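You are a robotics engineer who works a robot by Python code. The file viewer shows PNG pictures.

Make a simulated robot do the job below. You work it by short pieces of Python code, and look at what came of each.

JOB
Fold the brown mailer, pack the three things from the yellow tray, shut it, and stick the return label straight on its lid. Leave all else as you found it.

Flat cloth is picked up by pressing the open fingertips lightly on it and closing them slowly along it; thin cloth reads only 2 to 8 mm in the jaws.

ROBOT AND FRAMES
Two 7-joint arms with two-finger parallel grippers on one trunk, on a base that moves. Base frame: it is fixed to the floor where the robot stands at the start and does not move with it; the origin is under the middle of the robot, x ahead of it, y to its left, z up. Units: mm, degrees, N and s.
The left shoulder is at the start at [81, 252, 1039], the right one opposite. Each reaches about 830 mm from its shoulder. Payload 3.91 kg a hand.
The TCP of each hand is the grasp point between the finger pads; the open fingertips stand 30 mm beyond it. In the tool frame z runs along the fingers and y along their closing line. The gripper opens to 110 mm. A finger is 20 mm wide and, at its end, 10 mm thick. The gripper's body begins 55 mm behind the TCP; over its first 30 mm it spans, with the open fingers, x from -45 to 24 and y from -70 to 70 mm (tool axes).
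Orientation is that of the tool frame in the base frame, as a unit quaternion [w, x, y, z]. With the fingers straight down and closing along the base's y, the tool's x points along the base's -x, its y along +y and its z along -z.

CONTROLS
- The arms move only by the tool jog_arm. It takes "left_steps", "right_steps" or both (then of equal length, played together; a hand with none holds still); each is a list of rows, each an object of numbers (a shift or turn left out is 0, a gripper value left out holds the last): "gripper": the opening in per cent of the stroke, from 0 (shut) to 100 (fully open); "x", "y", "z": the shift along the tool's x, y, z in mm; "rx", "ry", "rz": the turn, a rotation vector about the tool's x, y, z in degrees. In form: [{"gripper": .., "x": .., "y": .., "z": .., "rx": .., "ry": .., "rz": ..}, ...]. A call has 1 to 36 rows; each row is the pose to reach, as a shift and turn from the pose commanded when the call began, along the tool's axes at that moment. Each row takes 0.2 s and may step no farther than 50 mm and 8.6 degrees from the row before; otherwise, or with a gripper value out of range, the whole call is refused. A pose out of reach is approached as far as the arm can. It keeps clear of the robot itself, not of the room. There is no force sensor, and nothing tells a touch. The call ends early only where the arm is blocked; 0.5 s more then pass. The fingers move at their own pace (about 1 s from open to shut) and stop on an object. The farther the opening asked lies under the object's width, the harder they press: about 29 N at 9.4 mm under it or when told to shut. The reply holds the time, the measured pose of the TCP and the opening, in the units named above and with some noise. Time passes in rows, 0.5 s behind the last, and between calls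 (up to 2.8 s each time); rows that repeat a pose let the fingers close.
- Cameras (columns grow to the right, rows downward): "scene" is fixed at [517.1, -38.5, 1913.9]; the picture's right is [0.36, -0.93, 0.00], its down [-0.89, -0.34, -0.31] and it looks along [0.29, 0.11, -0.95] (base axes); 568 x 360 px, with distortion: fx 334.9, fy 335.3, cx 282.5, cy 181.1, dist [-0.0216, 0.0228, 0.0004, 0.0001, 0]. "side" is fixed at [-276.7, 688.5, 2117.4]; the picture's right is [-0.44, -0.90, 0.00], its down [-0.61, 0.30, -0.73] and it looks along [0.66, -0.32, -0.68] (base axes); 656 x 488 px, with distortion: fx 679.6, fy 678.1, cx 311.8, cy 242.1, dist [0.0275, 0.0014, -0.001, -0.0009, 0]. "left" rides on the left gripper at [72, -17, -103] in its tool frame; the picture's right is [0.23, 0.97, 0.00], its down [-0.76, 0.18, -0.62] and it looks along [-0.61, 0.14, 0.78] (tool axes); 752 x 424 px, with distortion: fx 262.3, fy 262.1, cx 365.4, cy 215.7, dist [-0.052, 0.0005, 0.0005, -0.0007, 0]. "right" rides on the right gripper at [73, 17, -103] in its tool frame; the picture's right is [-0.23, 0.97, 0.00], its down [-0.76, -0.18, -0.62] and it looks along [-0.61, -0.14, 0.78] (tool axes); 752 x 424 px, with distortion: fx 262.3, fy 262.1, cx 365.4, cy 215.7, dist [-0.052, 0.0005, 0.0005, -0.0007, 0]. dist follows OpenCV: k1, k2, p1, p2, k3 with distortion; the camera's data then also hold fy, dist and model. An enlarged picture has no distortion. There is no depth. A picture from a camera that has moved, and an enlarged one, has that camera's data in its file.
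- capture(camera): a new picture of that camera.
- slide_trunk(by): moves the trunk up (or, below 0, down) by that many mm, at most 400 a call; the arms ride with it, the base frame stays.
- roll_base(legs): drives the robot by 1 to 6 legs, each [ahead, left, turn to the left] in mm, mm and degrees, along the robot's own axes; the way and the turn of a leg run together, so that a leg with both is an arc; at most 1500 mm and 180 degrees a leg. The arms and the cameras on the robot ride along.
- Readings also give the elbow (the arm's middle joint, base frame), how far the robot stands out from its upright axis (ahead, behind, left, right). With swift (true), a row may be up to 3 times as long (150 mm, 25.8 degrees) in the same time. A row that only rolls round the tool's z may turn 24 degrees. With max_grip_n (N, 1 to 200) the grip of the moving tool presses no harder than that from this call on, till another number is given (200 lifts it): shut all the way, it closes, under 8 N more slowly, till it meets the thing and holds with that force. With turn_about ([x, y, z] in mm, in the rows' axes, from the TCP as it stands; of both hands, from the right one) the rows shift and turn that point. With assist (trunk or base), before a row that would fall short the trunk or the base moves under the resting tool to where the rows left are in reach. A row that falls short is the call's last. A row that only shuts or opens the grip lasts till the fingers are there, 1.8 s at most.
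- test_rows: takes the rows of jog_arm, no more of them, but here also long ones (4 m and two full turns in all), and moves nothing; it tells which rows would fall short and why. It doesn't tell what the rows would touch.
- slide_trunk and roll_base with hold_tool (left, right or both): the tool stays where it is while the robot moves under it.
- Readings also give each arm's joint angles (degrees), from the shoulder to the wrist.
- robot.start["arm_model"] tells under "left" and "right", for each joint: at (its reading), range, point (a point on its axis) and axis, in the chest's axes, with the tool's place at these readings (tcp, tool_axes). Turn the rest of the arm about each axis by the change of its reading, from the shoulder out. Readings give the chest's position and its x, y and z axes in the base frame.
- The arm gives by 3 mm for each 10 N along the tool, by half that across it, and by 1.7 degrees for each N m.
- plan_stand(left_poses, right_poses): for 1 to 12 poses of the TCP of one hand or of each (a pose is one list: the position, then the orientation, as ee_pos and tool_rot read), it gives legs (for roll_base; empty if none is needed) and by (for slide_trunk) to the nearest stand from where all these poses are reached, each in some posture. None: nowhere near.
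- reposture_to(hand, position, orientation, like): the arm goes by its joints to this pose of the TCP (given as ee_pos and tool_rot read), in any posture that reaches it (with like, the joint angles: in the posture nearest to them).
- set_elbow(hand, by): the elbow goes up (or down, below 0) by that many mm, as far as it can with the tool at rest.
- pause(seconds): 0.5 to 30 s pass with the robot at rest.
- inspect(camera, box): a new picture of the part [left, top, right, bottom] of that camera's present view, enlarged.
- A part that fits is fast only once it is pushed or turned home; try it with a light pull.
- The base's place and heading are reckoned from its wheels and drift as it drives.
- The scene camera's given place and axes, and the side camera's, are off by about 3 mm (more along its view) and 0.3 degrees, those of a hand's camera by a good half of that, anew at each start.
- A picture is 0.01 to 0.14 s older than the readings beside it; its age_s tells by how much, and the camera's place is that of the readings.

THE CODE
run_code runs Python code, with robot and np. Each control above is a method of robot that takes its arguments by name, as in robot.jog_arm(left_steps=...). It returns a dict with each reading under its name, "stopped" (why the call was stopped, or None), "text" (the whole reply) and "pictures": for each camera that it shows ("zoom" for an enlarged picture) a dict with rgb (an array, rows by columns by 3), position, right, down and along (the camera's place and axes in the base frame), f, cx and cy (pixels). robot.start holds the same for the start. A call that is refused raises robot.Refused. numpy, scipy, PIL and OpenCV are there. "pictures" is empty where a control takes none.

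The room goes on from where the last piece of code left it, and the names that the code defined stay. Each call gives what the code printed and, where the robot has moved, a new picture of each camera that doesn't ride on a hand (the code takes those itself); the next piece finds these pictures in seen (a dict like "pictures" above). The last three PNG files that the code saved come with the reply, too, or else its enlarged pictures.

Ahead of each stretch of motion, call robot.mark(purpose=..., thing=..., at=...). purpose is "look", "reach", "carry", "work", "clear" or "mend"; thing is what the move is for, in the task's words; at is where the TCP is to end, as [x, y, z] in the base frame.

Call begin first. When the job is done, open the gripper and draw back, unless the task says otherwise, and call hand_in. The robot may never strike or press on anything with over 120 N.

Request:
begin()

```text
The code runs in /workdir/runs/start0.
time_s: 0.0
left_ee_pos: [354.1, 505.8, 994.5]
left_tool_rot: [0.0, -0.001, 1.0, 0.0]
left_opening: 110.0
left_joint angles: [64.4, 108.0, -16.5, 113.5, 110.4, -97.6, 17.5]
left_elbow: [60.0, 572.4, 1134.3]
right_ee_pos: [402.6, -154.2, 962.4]
right_tool_rot: [-0.001, 0.0, 1.0, 0.001]
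right_opening: 109.9
right_joint angles: [115.8, 36.4, -59.1, 123.7, 99.8, -115.2, 87.8]
right_elbow: [362.2, -429.4, 1017.7]
trunk travel left (down, up): [-300.0, 214.0]
robot x, y, heading: [0.3, -2.6, 0.1]
stands out: [456.0, 316.0, 642.0, 504.0]
chest position: [63.3, 1.1, 1048.7]
chest axes: [[0.8328, 0.0, -0.5536], [0.0, 1.0, 0.0], [0.5536, 0.0, 0.8328]]
at 0 s; pictures: scene, side
```

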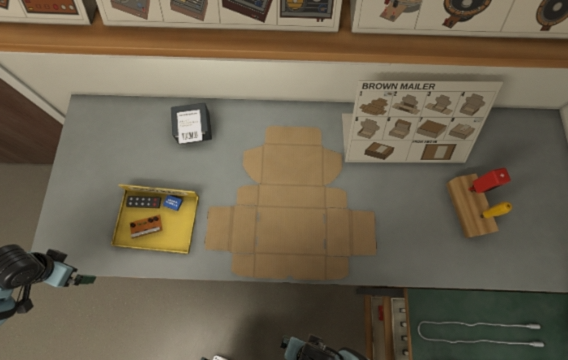

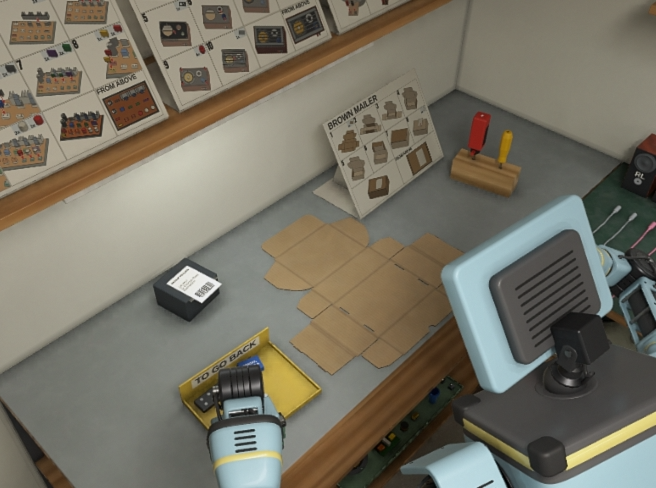

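```python
import numpy as np, cv2, json
from PIL import Image
print(robot.start.keys())
for k,v in robot.start.items():
    if k not in ('pictures',): print(k, v if k!='text' else '')
for c,p in robot.start['pictures'].items():
    print(c,{k:(v if k!='rgb' else v.shape) for k,v in p.items()})
r=robot.inspect(camera='scene',box=[340,70,510,175])
print(r['text'])
p=r['pictures']['zoom']; print({k:(v if k!='rgb' else v.shape) for k,v in p.items()})
Image.fromarray(p['rgb']).save('card_scene.png')
r=robot.inspect(camera='side',box=[310,60,460,225]); p=r['pictures']['zoom']; Image.fromarray(p['rgb']).save('card_side.png')
r=robot.inspect(camera='scene',box=[190,115,390,290]); p=r['pictures']['zoom']; Image.fromarray(p['rgb']).save('flat.png')
```

```text
dict_keys(['stopped', 'text', 'time_s', 'left_ee_pos', 'left_tool_rot', 'left_opening', 'left_joint angles', 'left_elbow', 'right_ee_pos', 'right_tool_rot', 'right_opening', 'right_joint angles', 'right_elbow', 'trunk travel left (down, up)', 'robot x, y, heading', 'stands out', 'chest position', 'chest axes', 'pictures', 'arm_model'])
stopped None
text 
time_s 0.0
left_ee_pos [354.1, 505.8, 994.5]
left_tool_rot [0.0, -0.001, 1.0, 0.0]
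left_opening 110.0
left_joint angles [64.4, 108.0, -16.5, 113.5, 110.4, -97.6, 17.5]
left_elbow [60.0, 572.4, 1134.3]
right_ee_pos [402.6, -154.2, 962.4]
right_tool_rot [-0.001, 0.0, 1.0, 0.001]
right_opening 109.9
right_joint angles [115.8, 36.4, -59.1, 123.7, 99.8, -115.2, 87.8]
right_elbow [362.2, -429.4, 1017.7]
trunk travel left (down, up) [-300.0, 214.0]
robot x, y, heading [0.3, -2.6, 0.1]
stands out [456.0, 316.0, 642.0, 504.0]
chest position [63.3, 1.1, 1048.7]
chest axes [[0.8328, 0.0, -0.5536], [0.0, 1.0, 0.0], [0.5536, 0.0, 0.8328]]
arm_model {'left': {'at': [64.38, 107.95, -16.48, 113.5, 110.38, -97.56, 17.53], 'range': [[-66.0, 170.0], [-23.0, 147.0], [-147.0, 147.0], [2.0, 144.0], [-164.0, 164.0], [-115.0, 115.0], [-172.0, 172.0]], 'point': [[20.0, 182.0, 0.0], [20.0, 252.0, 0.0], [-7.8, 347.0, 13.3], [-52.8, 571.2, 66.8], [17.7, 569.0, 141.6], [166.9, 506.5, 273.8], [197.3, 506.6, 228.0]], 'axis': [[0.0, -1.0, 0.0], [0.4323, 0.0, 0.9017], [0.278, -0.9513, -0.1333], [0.6999, 0.2956, -0.6502], [-0.7142, 0.2991, -0.6328], [-0.2507, -0.9534, -0.1677], [-0.5538, -0.0008, 0.8327]], 'slides': [False, False, False, False, False, False, False], 'tcp': [272.1, 506.7, 115.6], 'tool_axes': [[-0.8327, 0.0005, -0.5538], [-0.0001, 1.0, 0.0009], [0.5538, 0.0008, -0.8327]]}, 'right': {'at': [115.82, 36.4, -59.12, 123.71, 99.82, -115.16, 87.79], 'range': [[-66.0, 170.0], [-23.0, 147.0], [-147.0, 147.0], [2.0, 144.0], [-164.0, 164.0], [-115.0, 115.0], [-172.0, 172.0]], 'point': [[20.0, -182.0, 0.0], [20.0, -252.0, 0.0], [92.3, -311.2, 35.0], [268.2, -428.8, 137.2], [269.8, -343.2, 194.1], [226.7, -154.4, 272.3], [257.1, -154.3, 226.5]], 'axis': [[0.0, -1.0, 0.0], [0.4356, 0.0, -0.9001], [0.7245, -0.5934, 0.3506], [-0.648, -0.4131, 0.6399], [-0.2067, 0.904, 0.3743], [0.8329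, -0.0382, 0.5521], [0.5526, 0.0011, -0.8335]], 'slides': [False, False, False, False, False, False, False], 'tcp': [331.7, -154.2, 114.0], 'tool_axes': [[-0.8335, -0.0004, -0.5526], [-0.0009, 1.0, 0.0007], [0.5526, 0.0011, -0.8335]]}}
scene {'position': array([ 517.1,  -38.5, 1913.9]), 'right': array([ 0.3578, -0.9338,  0.    ]), 'down': array([-0.8882, -0.3404, -0.3086]), 'along': array([ 0.2882,  0.1104, -0.9512]), 'f': 334.9, 'cx': 282.5, 'cy': 181.1, 'fy': 335.3, 'dist': array([-0.0216,  0.0228,  0.0004,  0.0001,  0.    ]), 'model': 'radial', 'age_s': 0.051, 'rgb': (360, 568, 3)}
right {'position': array([ 331.9, -136.3, 1064.8]), 'right': array([2.262e-01, 9.740e-01, 1.000e-04]), 'down': array([ 0.7625, -0.1772,  0.6223]), 'along': array([ 0.6061, -0.1407, -0.7828]), 'f': 262.3, 'cx': 365.4, 'cy': 215.7, 'fy': 262.1, 'dist': array([-0.052 ,  0.0005,  0.0005, -0.0007,  0.    ]), 'model': 'radial', 'age_s': 0.022, 'rgb': (424, 752, 3)}
left {'position': array([ 281.8,  488.4, 1098.8]), 'right': array([-2.261e-01,  9.741e-01,  1.000e-04]), 'down': array([0.7606, 0.1764, 0.6248]), 'along': array([ 0.6087,  0.1413, -0.7808]), 'f': 262.3, 'cx': 365.4, 'cy': 215.7, 'fy': 262.1, 'dist': array([-0.052 ,  0.0005,  0.0005, -0.0007,  0.    ]), 'model': 'radial', 'age_s': 0.037, 'rgb': (424, 752, 3)}
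side {'position': array([-276.7,  688.5, 2117.4]), 'right': array([-0.4404, -0.8978,  0.    ]), 'down': array([-0.6119,  0.3002, -0.7318]), 'along': array([ 0.657 , -0.3223, -0.6816]), 'f': 679.6, 'cx': 311.8, 'cy': 242.1, 'fy': 678.1, 'dist': array([ 0.0275,  0.0014, -0.001 , -0.0009,  0.    ]), 'model': 'radial', 'age_s': 0.043, 'rgb': (488, 656, 3)}
3.32 times; it has an f, cx and cy of its own
{'position': array([ 517.1,  -38.5, 1913.9]), 'right': array([ 0.3578, -0.9338,  0.    ]), 'down': array([-0.8882, -0.3404, -0.3086]), 'along': array([ 0.2882,  0.1104, -0.9512]), 'f': 1111.9, 'cx': -191.2, 'cy': 374.0, 'age_s': 0.051, 'rgb': (357, 568, 3)}
at 0 s; pictures: card_scene.png, card_side.png, flat.png
```

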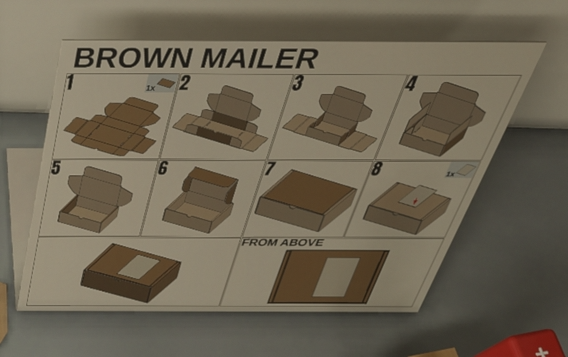

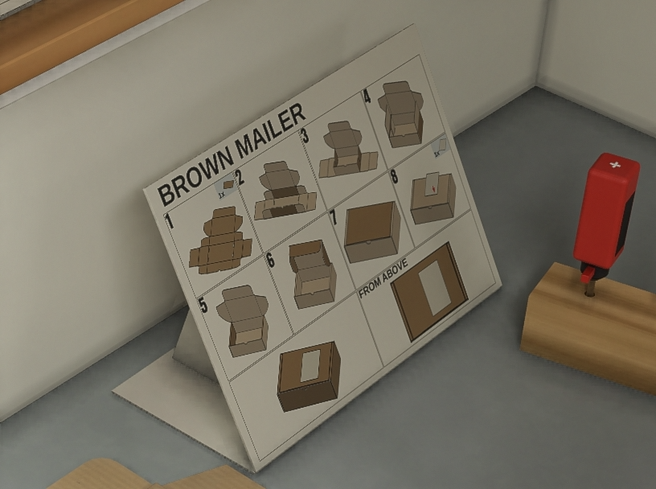

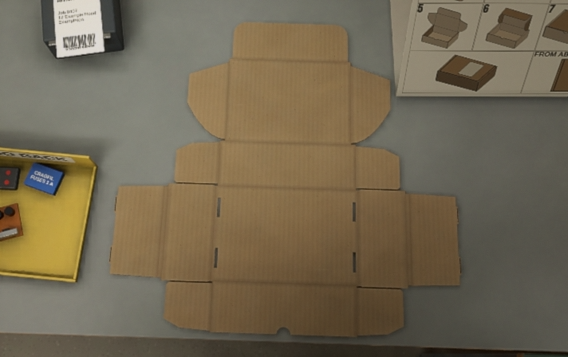

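```python
def Z(cam,box,name=None,scale=1):
    r=robot.inspect(camera=cam,box=box); p=r['pictures']['zoom']
    if name:
        im=Image.fromarray(p['rgb'])
        if scale!=1: im=im.resize((int(im.width*scale),int(im.height*scale)),Image.LANCZOS)
        im.save(name)
    return p
a=Z('scene',[355,88,425,122],'c1.png',2)
a=Z('scene',[420,88,500,122],'c2.png',2)
a=Z('scene',[350,114,425,145],'c3.png',2)
```

```text
at 0 s; pictures: c1.png, c2.png, c3.png
```

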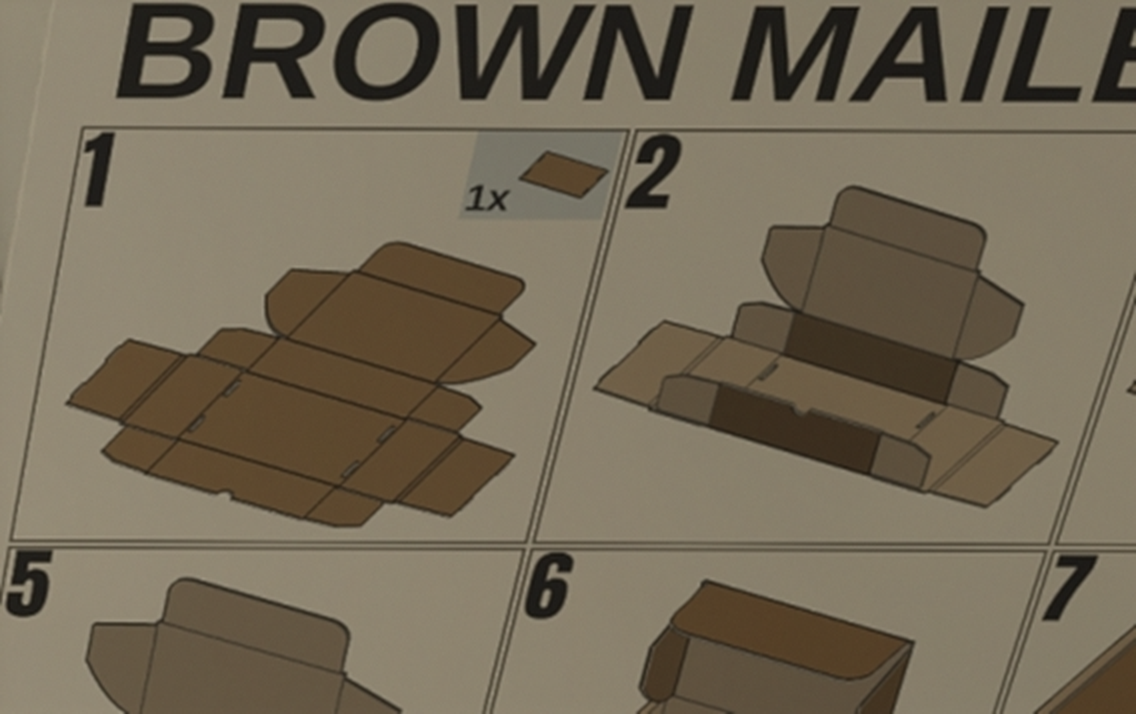

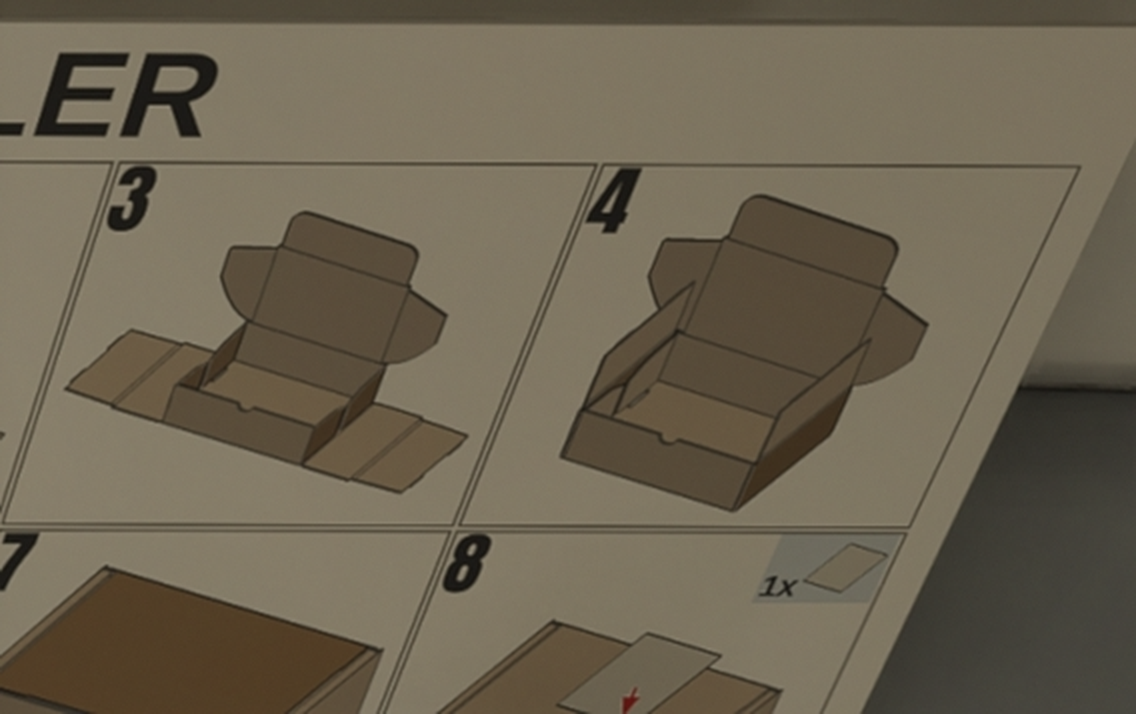

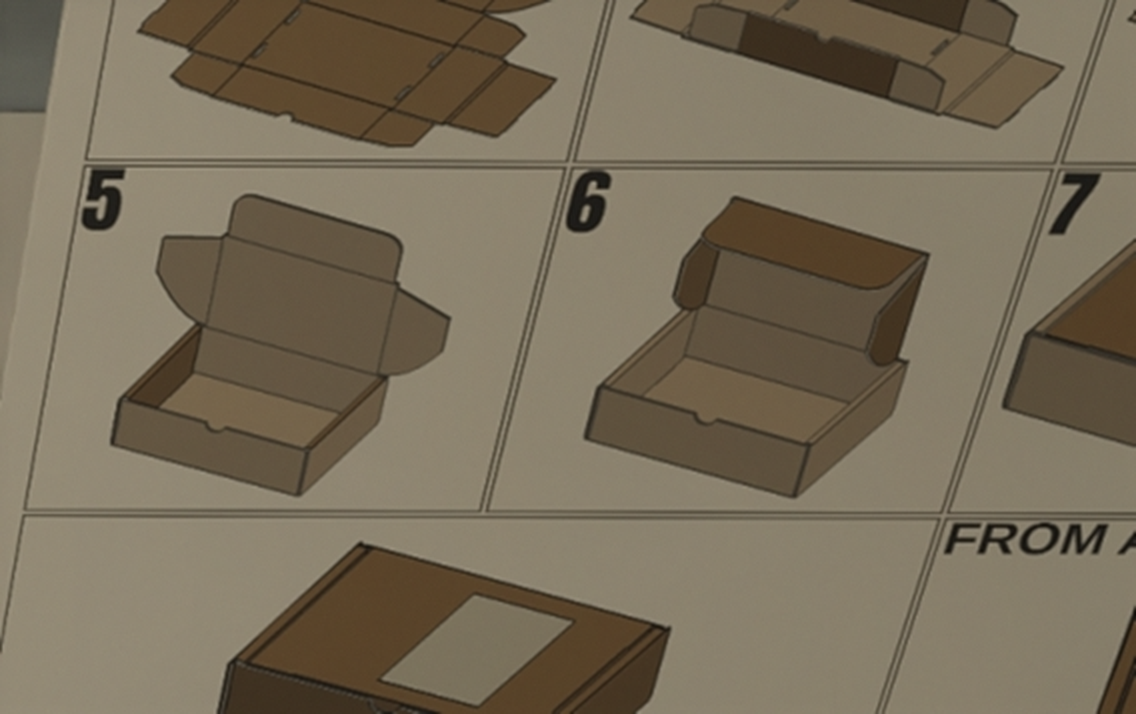

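```python
a=Z('scene',[410,114,490,165],'c4.png',2)
a=Z('scene',[105,175,205,260],'tray.png',2)
a=Z('scene',[160,95,225,150],'lab.png',2)
```

```text
at 0 s; pictures: c4.png, tray.png, lab.png
```

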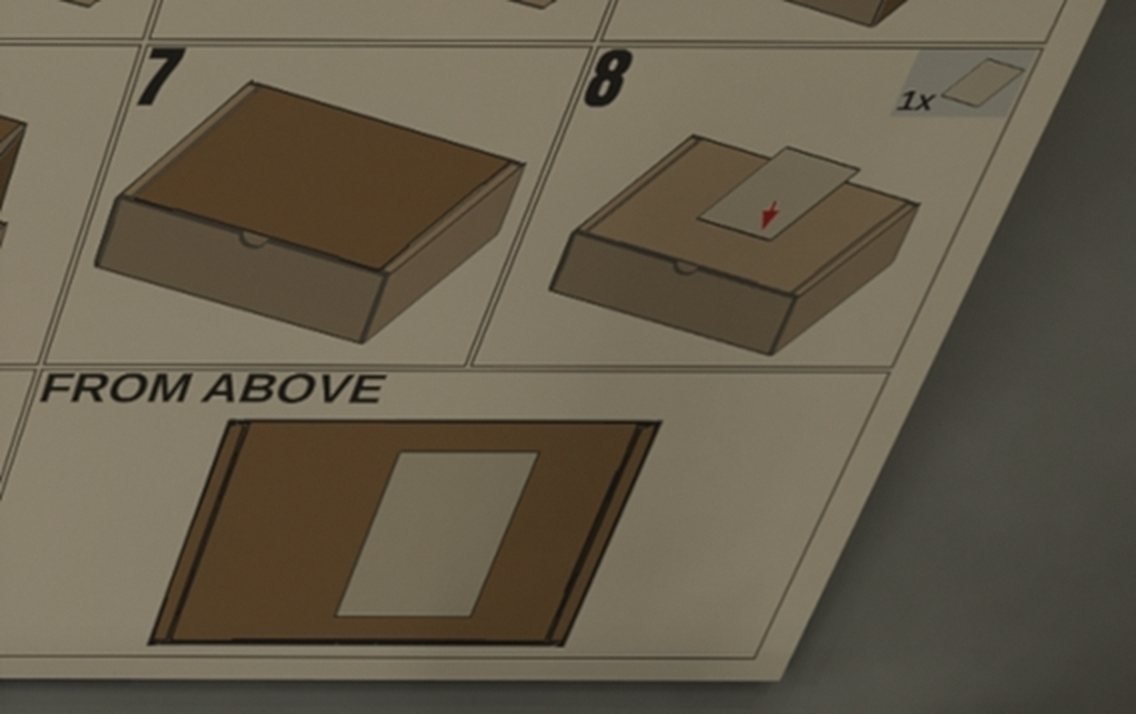

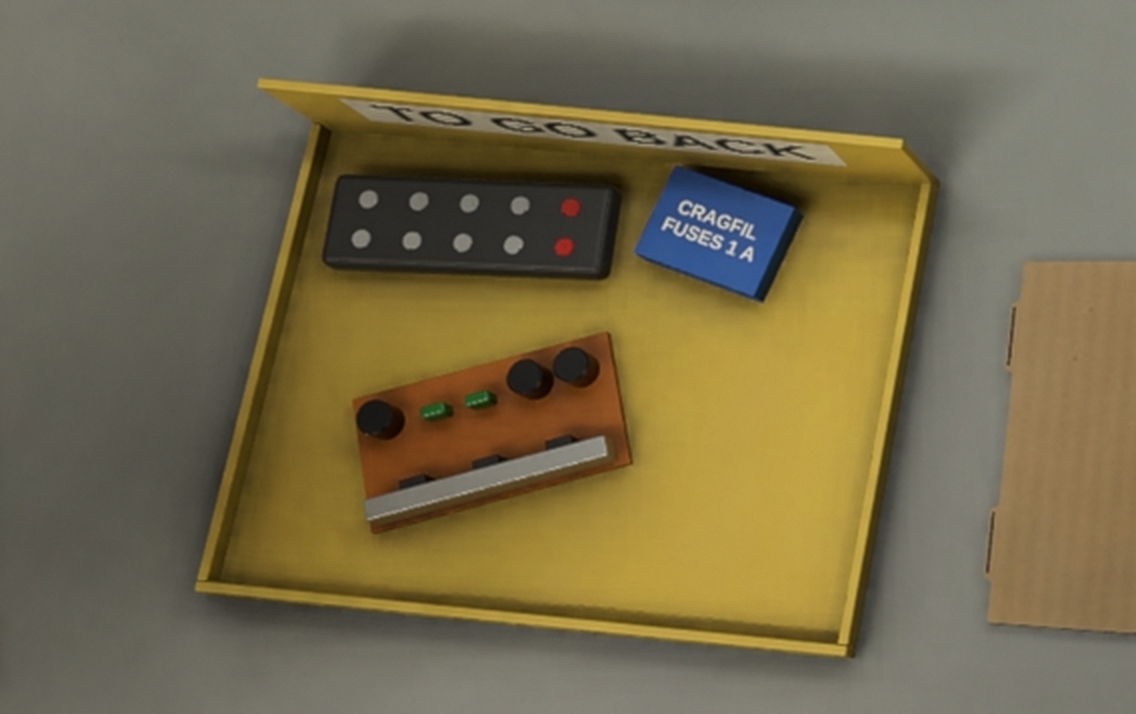

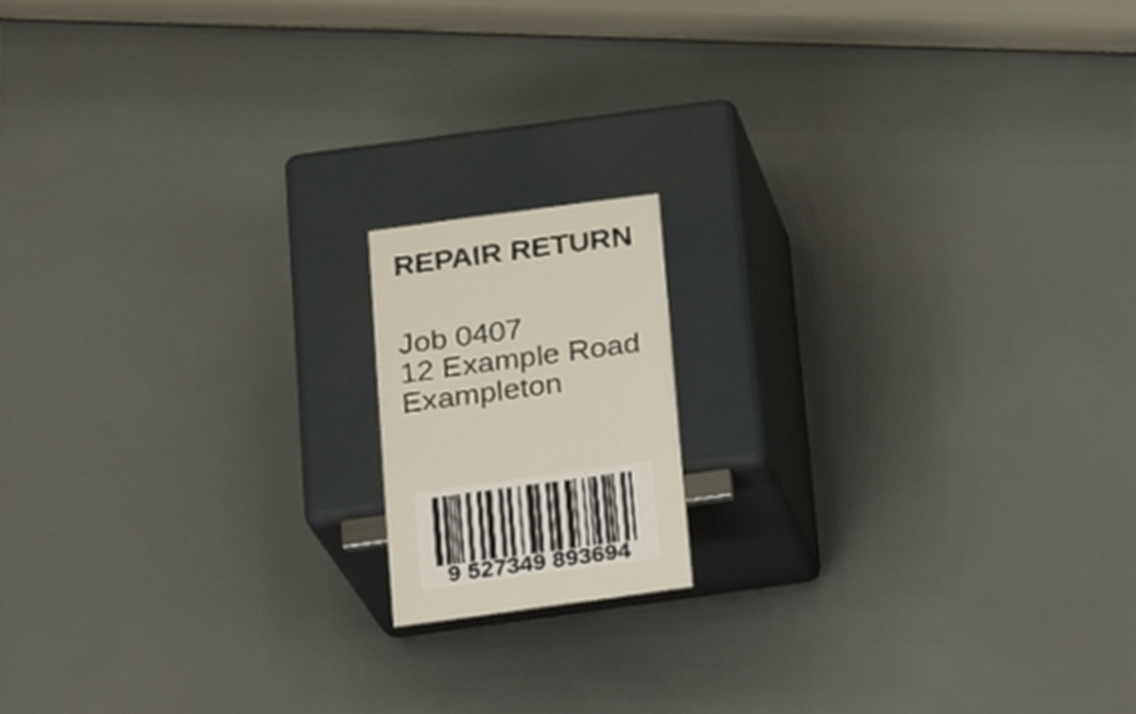

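```python
def ray(p,uv):
    uv=np.atleast_2d(np.array(uv,float))
    fy=p.get('fy',p['f'])
    if p.get('dist') is not None:
        K=np.array([[p['f'],0,p['cx']],[0,fy,p['cy']],[0,0,1]])
        n=cv2.undistortPoints(uv.reshape(-1,1,2),K,np.array(p['dist'],float)).reshape(-1,2)
    else:
        n=np.c_[(uv[:,0]-p['cx'])/p['f'],(uv[:,1]-p['cy'])/fy]
    d=n[:,:1]*p['right']+n[:,1:]*p['down']+p['along']
    return d/np.linalg.norm(d,axis=1,keepdims=True)
def onz(p,uv,z):
    d=ray(p,uv); t=(z-p['position'][2])/d[:,2]
    return np.squeeze(p['position']+d*t[:,None])
def proj(p,X):
    X=np.atleast_2d(np.array(X,float))-p['position']
    x=X@p['right']/(X@p['along']); y=X@p['down']/(X@p['along'])
    if p.get('dist') is not None:
        k1,k2,p1,p2,k3=p['dist']; r2=x*x+y*y; g=1+k1*r2+k2*r2*r2+k3*r2**3
        x,y=x*g+2*p1*x*y+p2*(r2+2*x*x), y*g+p1*(r2+2*y*y)+2*p2*x*y
    return np.squeeze(np.c_[p['f']*x+p['cx'],p.get('fy',p['f'])*y+p['cy']])
def tri(*obs):
    A=np.zeros((3,3));b=np.zeros(3);L=[]
    for p,uv in obs:
        d=ray(p,uv)[0];M=np.eye(3)-np.outer(d,d);A+=M;b+=M@p['position'];L.append((M,p['position']))
    X=np.linalg.solve(A,b)
    return X,[round(float(np.linalg.norm(M@(X-o))),1) for M,o in L]
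def save(p,name,scale=1):
    im=Image.fromarray(p['rgb'] if isinstance(p,dict) else p)
    if scale!=1: im=im.resize((int(im.width*scale),int(im.height*scale)),Image.LANCZOS)
    im.save(name)
S1=Z('scene',[190,115,390,290],'s1.png',2)
D1=Z('side',[250,200,470,385],'d1.png',2)
np.set_printoptions(precision=1,suppress=True,linewidth=150)
print(S1['rgb'].shape,D1['rgb'].shape)
```

```text
(357, 568, 3) (489, 656, 3)
at 0 s; pictures: s1.png, d1.png
```

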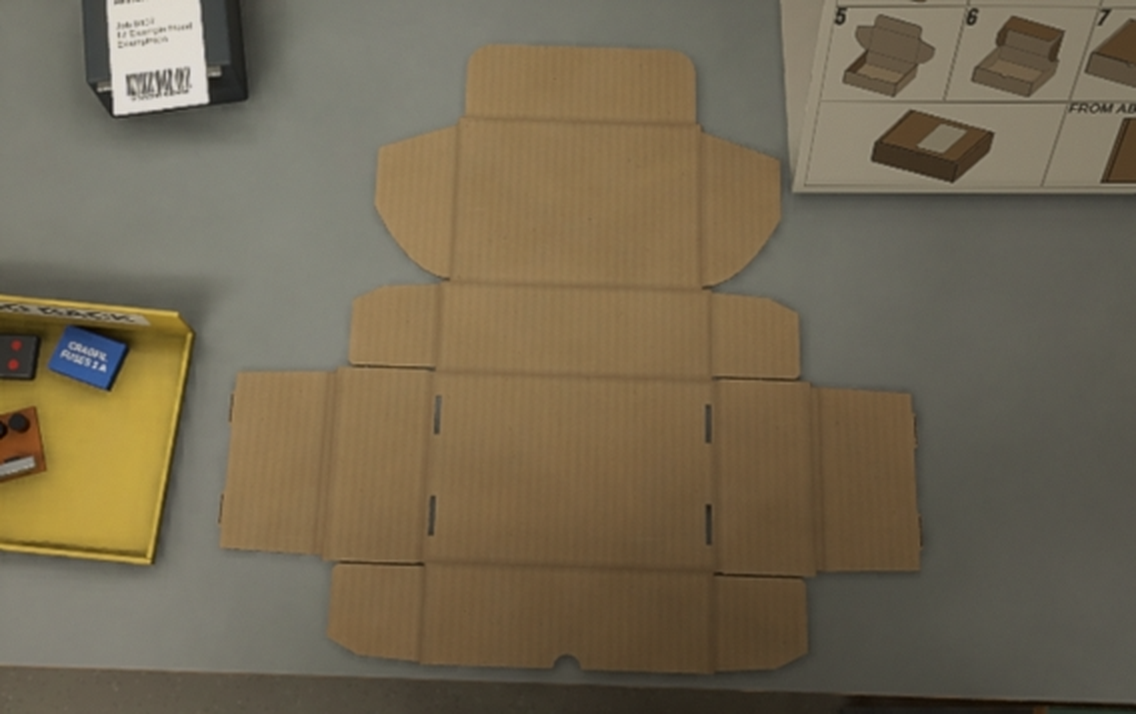

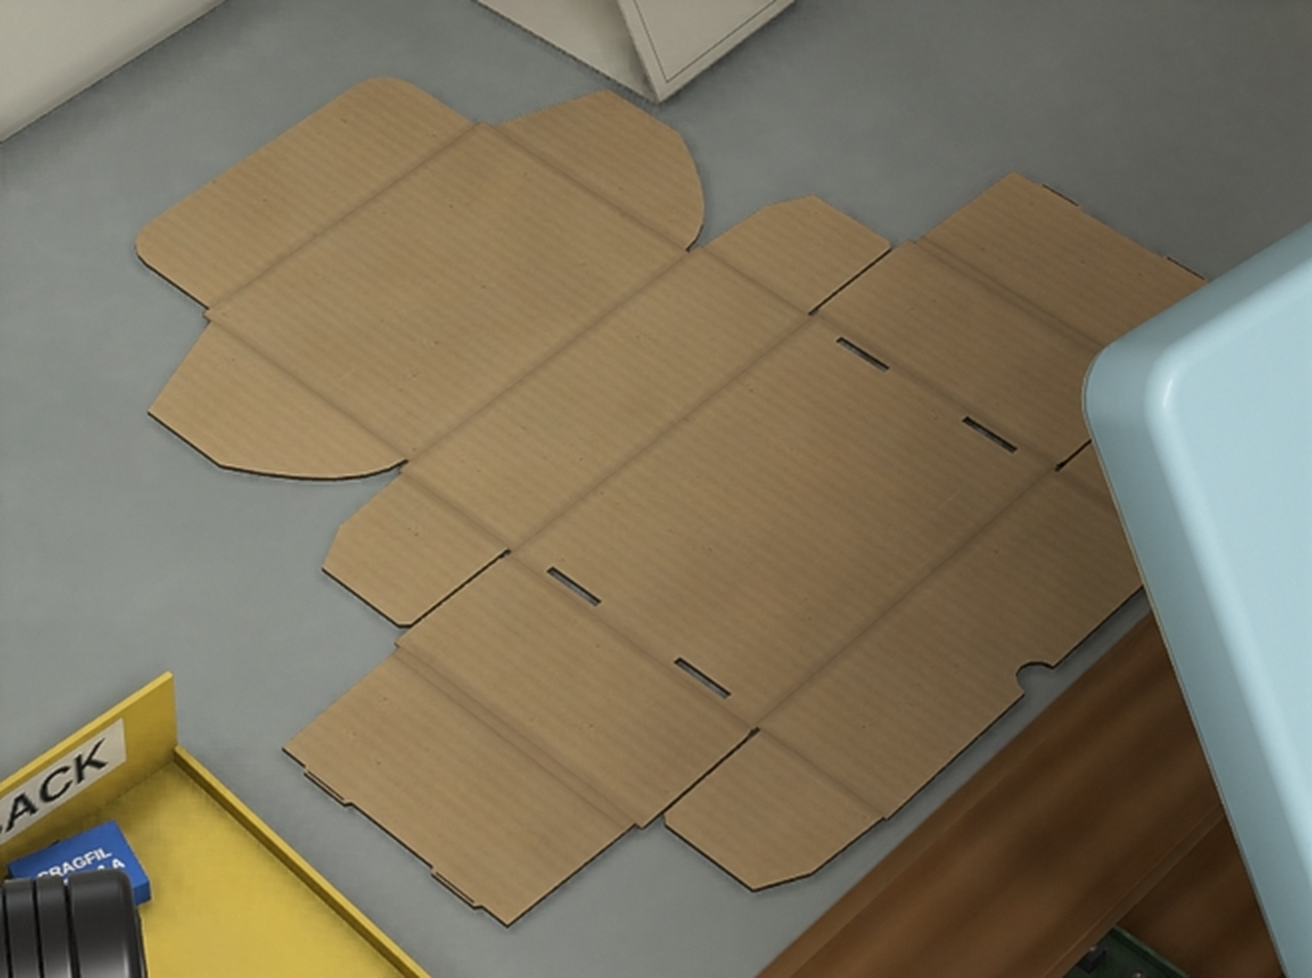

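```python
def h(uv,s=2): return ((uv[0]+.5)/s-.5,(uv[1]+.5)/s-.5)
pairs={'slotLB':((437.5,414),(574,586)),'slotLF':((431.5,515),(703,677)),'slotRB':((708,423),(863,354)),'slotRF':((708.5,524),(989,434)),
'innerLB':((238,373),(283,749)),'innerLF':((220,548),(508,923)),'innerRB':((911,394),(1014,172)),'wingL':((379,147),(148,411)),'wingR':((779,158),(607,90)),
'cornLF':((424,564),(757,731)),'cornLB':((436,369),(510,550)),'cornRB':((713,377),(811,314))}
for k,(a,b) in pairs.items():
    print(k,*tri((S1,h(a)),(D1,h(b))))
```

```text
slotLB [702.2 118.4 829.5] [1.0, 1.0]
slotLF [625.4  91.9 831.2] [1.0, 1.0]
slotRB [774.1 -87.1 829.6] [0.0, 0.0]
slotRF [ 697.7 -113.2  830.7] [0.2, 0.2]
innerLB [675.5 283.3 827.8] [1.3, 1.3]
innerLF [542.5 236.5 831.1] [1.0, 1.0]
innerRB [ 856.3 -232.7  828.9] [0.8, 0.8]
wingL [900.5 254.  827.2] [1.5, 1.5]
wingR [1015.5  -70.3  825.7] [0.6, 0.6]
cornLF [588.8  83.6 827.7] [0.6, 0.6]
cornLB [736.9 134.2 827.8] [0.6, 0.6]
cornRB [811.6 -78.9 828.6] [0.2, 0.2]
at 0 s; pictures: none, as the robot has not moved
```

```python
ZT=829.0
sl=[onz(S1,h(pairs[k][0]),ZT) for k in ('slotLB','slotLF','slotRB','slotRF')]
C0=np.mean(sl,0); ev=(sl[0]+sl[1]-sl[2]-sl[3]); ev/=np.linalg.norm(ev); print(C0, np.degrees(np.arctan2(-ev[0],ev[1])))
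eu=(sl[0]-sl[1]+sl[2]-sl[3]); print(np.degrees(np.arctan2(eu[1],eu[0])))
YAW=np.degrees(np.arctan2(-ev[0],ev[1]))
def frame(C,yaw):
    a=np.radians(yaw); return np.array(C,float),np.array([[np.cos(a),-np.sin(a),0],[np.sin(a),np.cos(a),0],[0,0,1]])
def ortho(pics,C,yaw,z,ur,vr,s=2.5,grid=20,lab=True):
    C,R=frame(C,yaw)
    us=np.arange(ur[1],ur[0],-1/s); vs=np.arange(vr[1],vr[0],-1/s)
    V,U=np.meshgrid(vs,us)
    X=np.array([C[0],C[1],z])+U.reshape(-1,1)*R[:,0]+V.reshape(-1,1)*R[:,1]
    out=np.zeros(U.shape+(3,),np.uint8)
    for p in pics:
        q=proj(p,X).reshape(U.shape+(2,)).astype(np.float32)
        im=cv2.remap(p['rgb'],q[...,0],q[...,1],cv2.INTER_CUBIC)
        H,W=p['rgb'].shape[:2]; m=(q[...,0]>1)&(q[...,0]<W-2)&(q[...,1]>1)&(q[...,1]<H-2)&(((X-p['position'])@p['along']).reshape(U.shape)>0)
        out[m]=im[m]
    if grid:
        ov=out.copy()
        for u in range(int(np.ceil(ur[0]/grid))*grid,int(ur[1])+1,grid):
            y=int(round((ur[1]-u)*s)); cv2.line(ov,(0,y),(out.shape[1],y),(0,255,255),1)
        for v in range(int(np.ceil(vr[0]/grid))*grid,int(vr[1])+1,grid):
            x=int(round((vr[1]-v)*s)); cv2.line(ov,(x,0),(x,out.shape[0]),(0,255,255),1)
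        out=cv2.addWeighted(out,.8,ov,.2,0)
        for u in range(int(np.ceil(ur[0]/grid))*grid,int(ur[1])+1,grid):
            y=int(round((ur[1]-u)*s)); cv2.putText(out,str(u),(2,y+4),0,.38,(255,255,255),1)
        for v in range(int(np.ceil(vr[0]/grid))*grid,int(vr[1])+1,grid):
            x=int(round((vr[1]-v)*s)); cv2.putText(out,str(v),(x-12,10),0,.38,(255,255,255),1)
    return out
tiles=[S1]
for y in (120,175,228):
    for x in (198,285):
        tiles.append(Z('scene',[x,y,x+95,y+60]))
save(ortho(tiles,C0,YAW,ZT,(-190,420),(-320,320),2),'o.png')
save(ortho(tiles,C0,YAW,ZT,(-160,170),(60,300),4,10),'o2.png')
```

```text
[700.3   2.8 829. ] 19.073449305653007
18.978488717906647
at 0 s; pictures: o.png, o2.png
```

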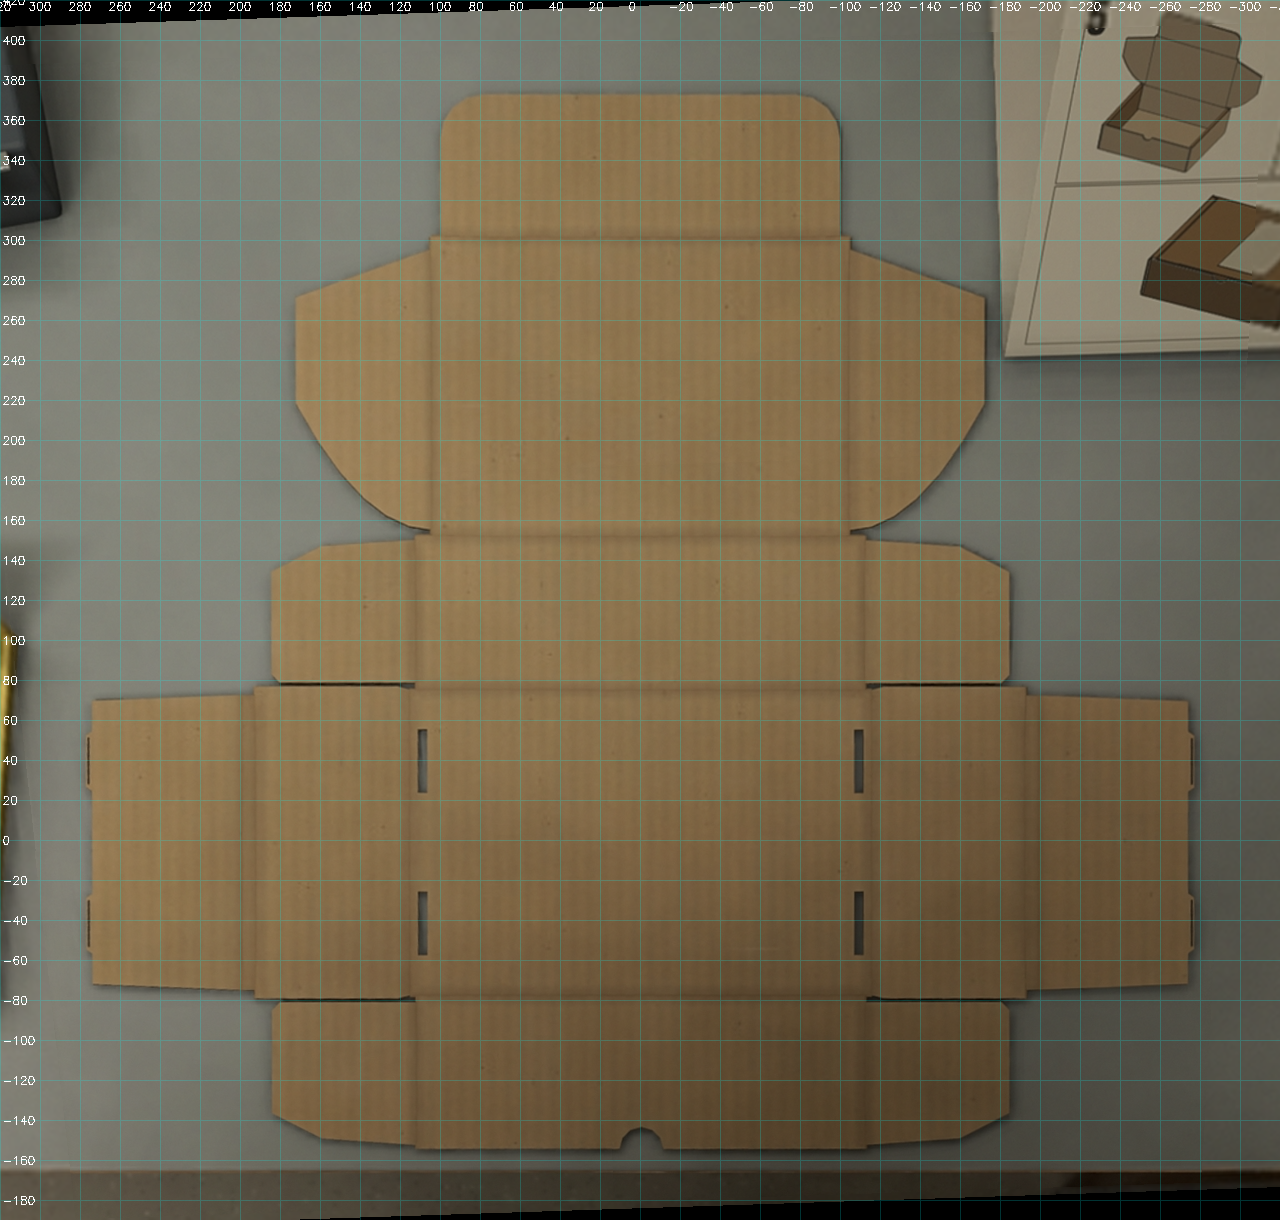

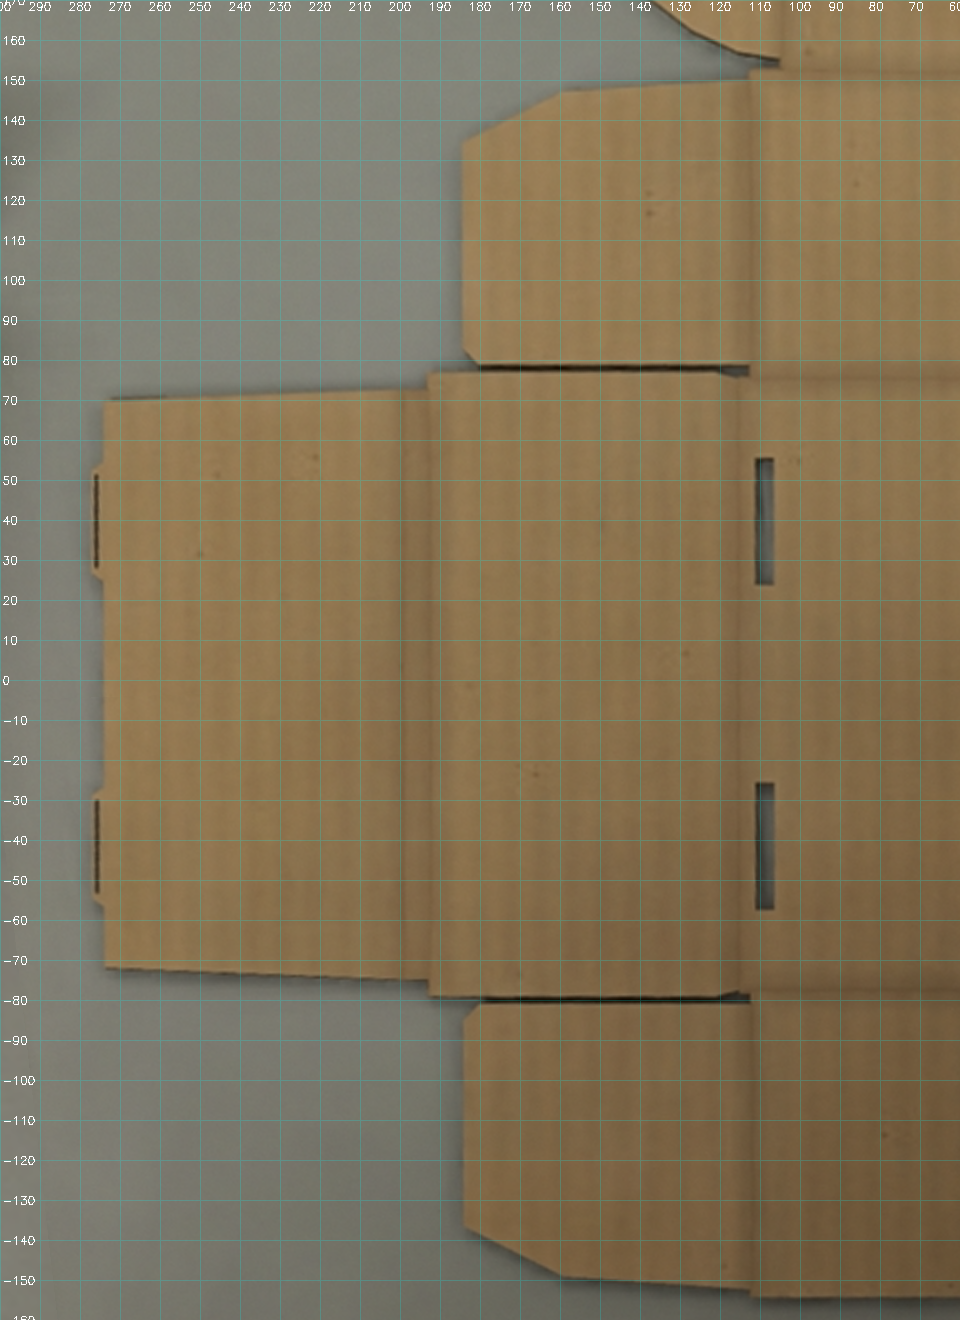

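```python
save(robot.capture(camera='left')['pictures']['left'],'l.png',1.5)
save(robot.capture(camera='right')['pictures']['right'],'r.png',1.5)
save(ortho([robot.start['pictures']['scene']],C0,YAW,ZT,(-500,650),(-1000,1000),0.7,100),'o.png')
```

```text
at 0 s; pictures: l.png, r.png, o.png
```

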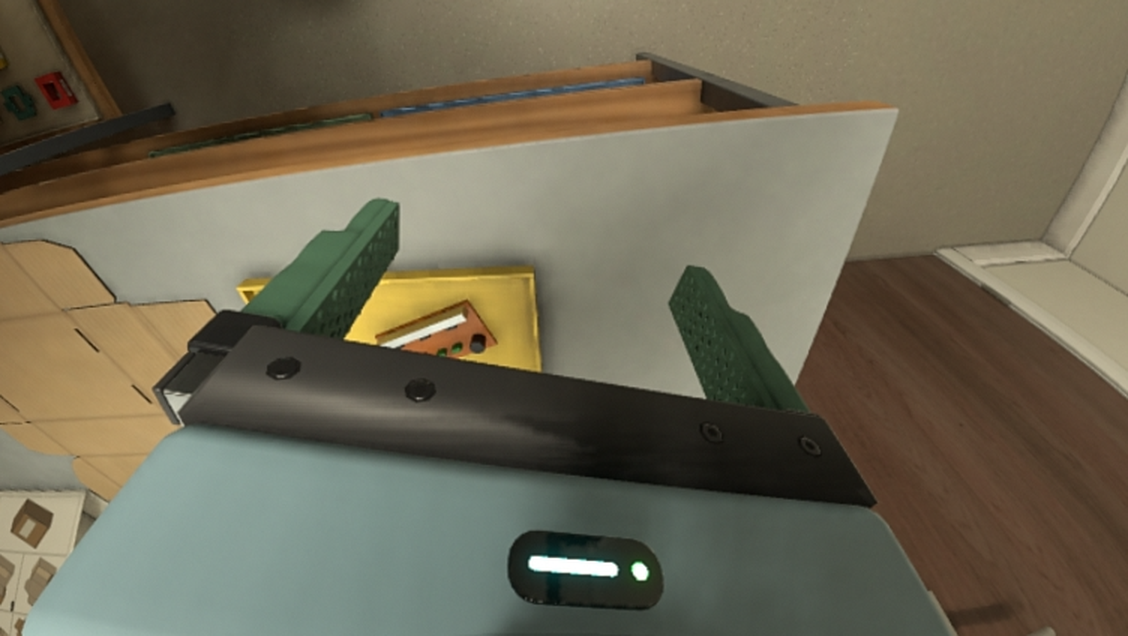

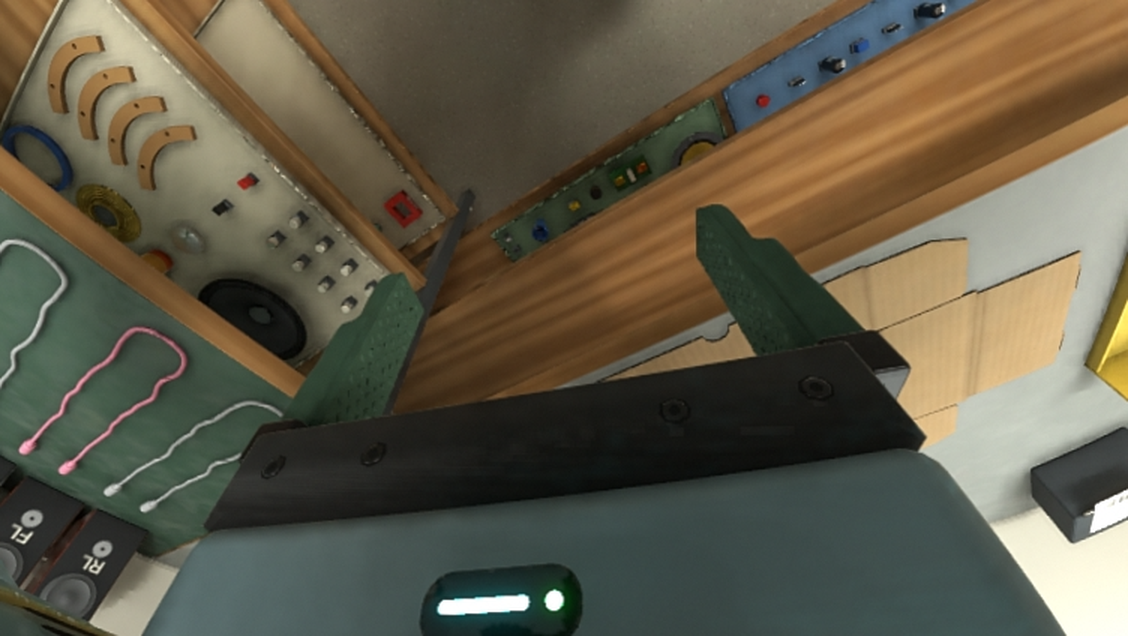

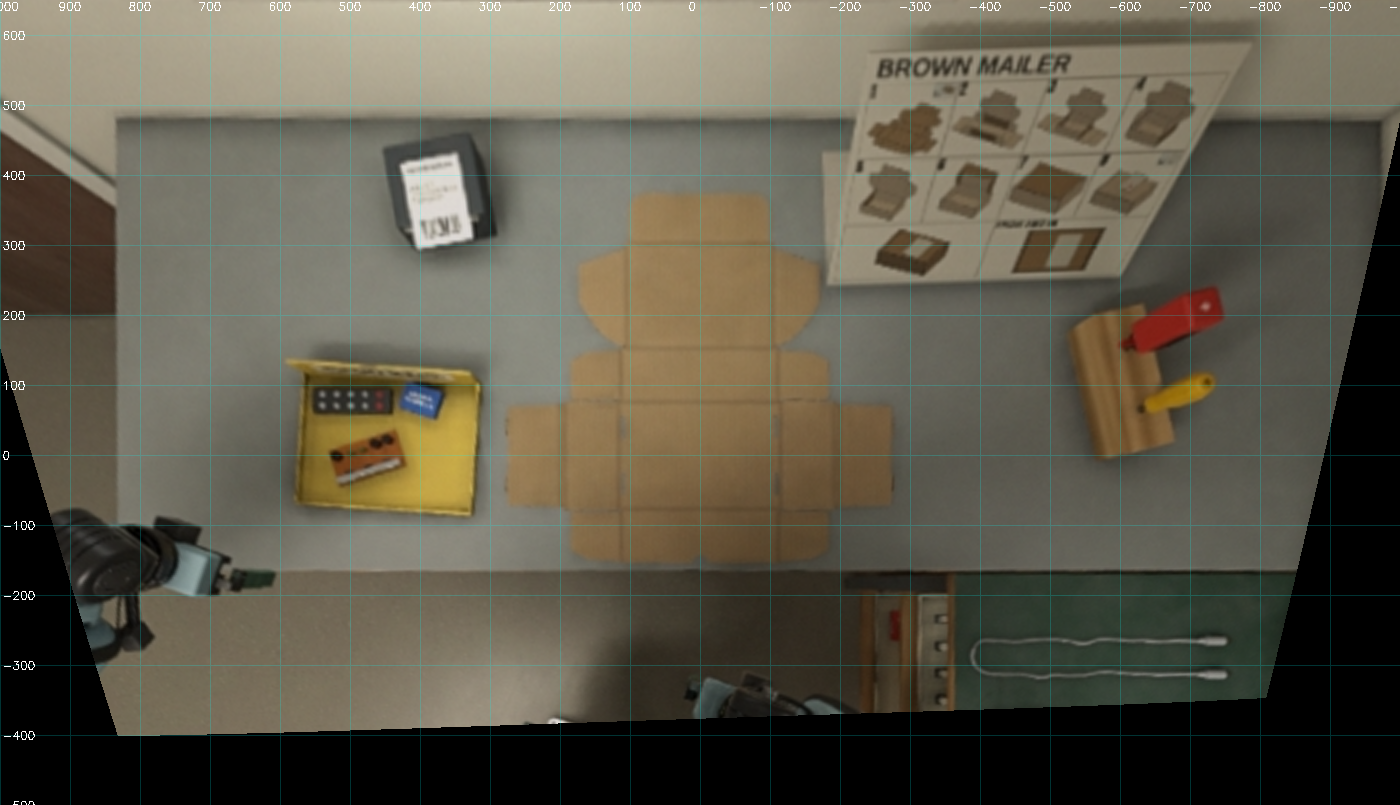

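```python
Z('scene',[0,235,110,320],'g1.png',2)
Z('scene',[190,280,430,360],'g2.png',2)
Z('side',[440,170,656,488],'g3.png',2)
```

```text
at 0 s; pictures: g1.png, g2.png, g3.png
```

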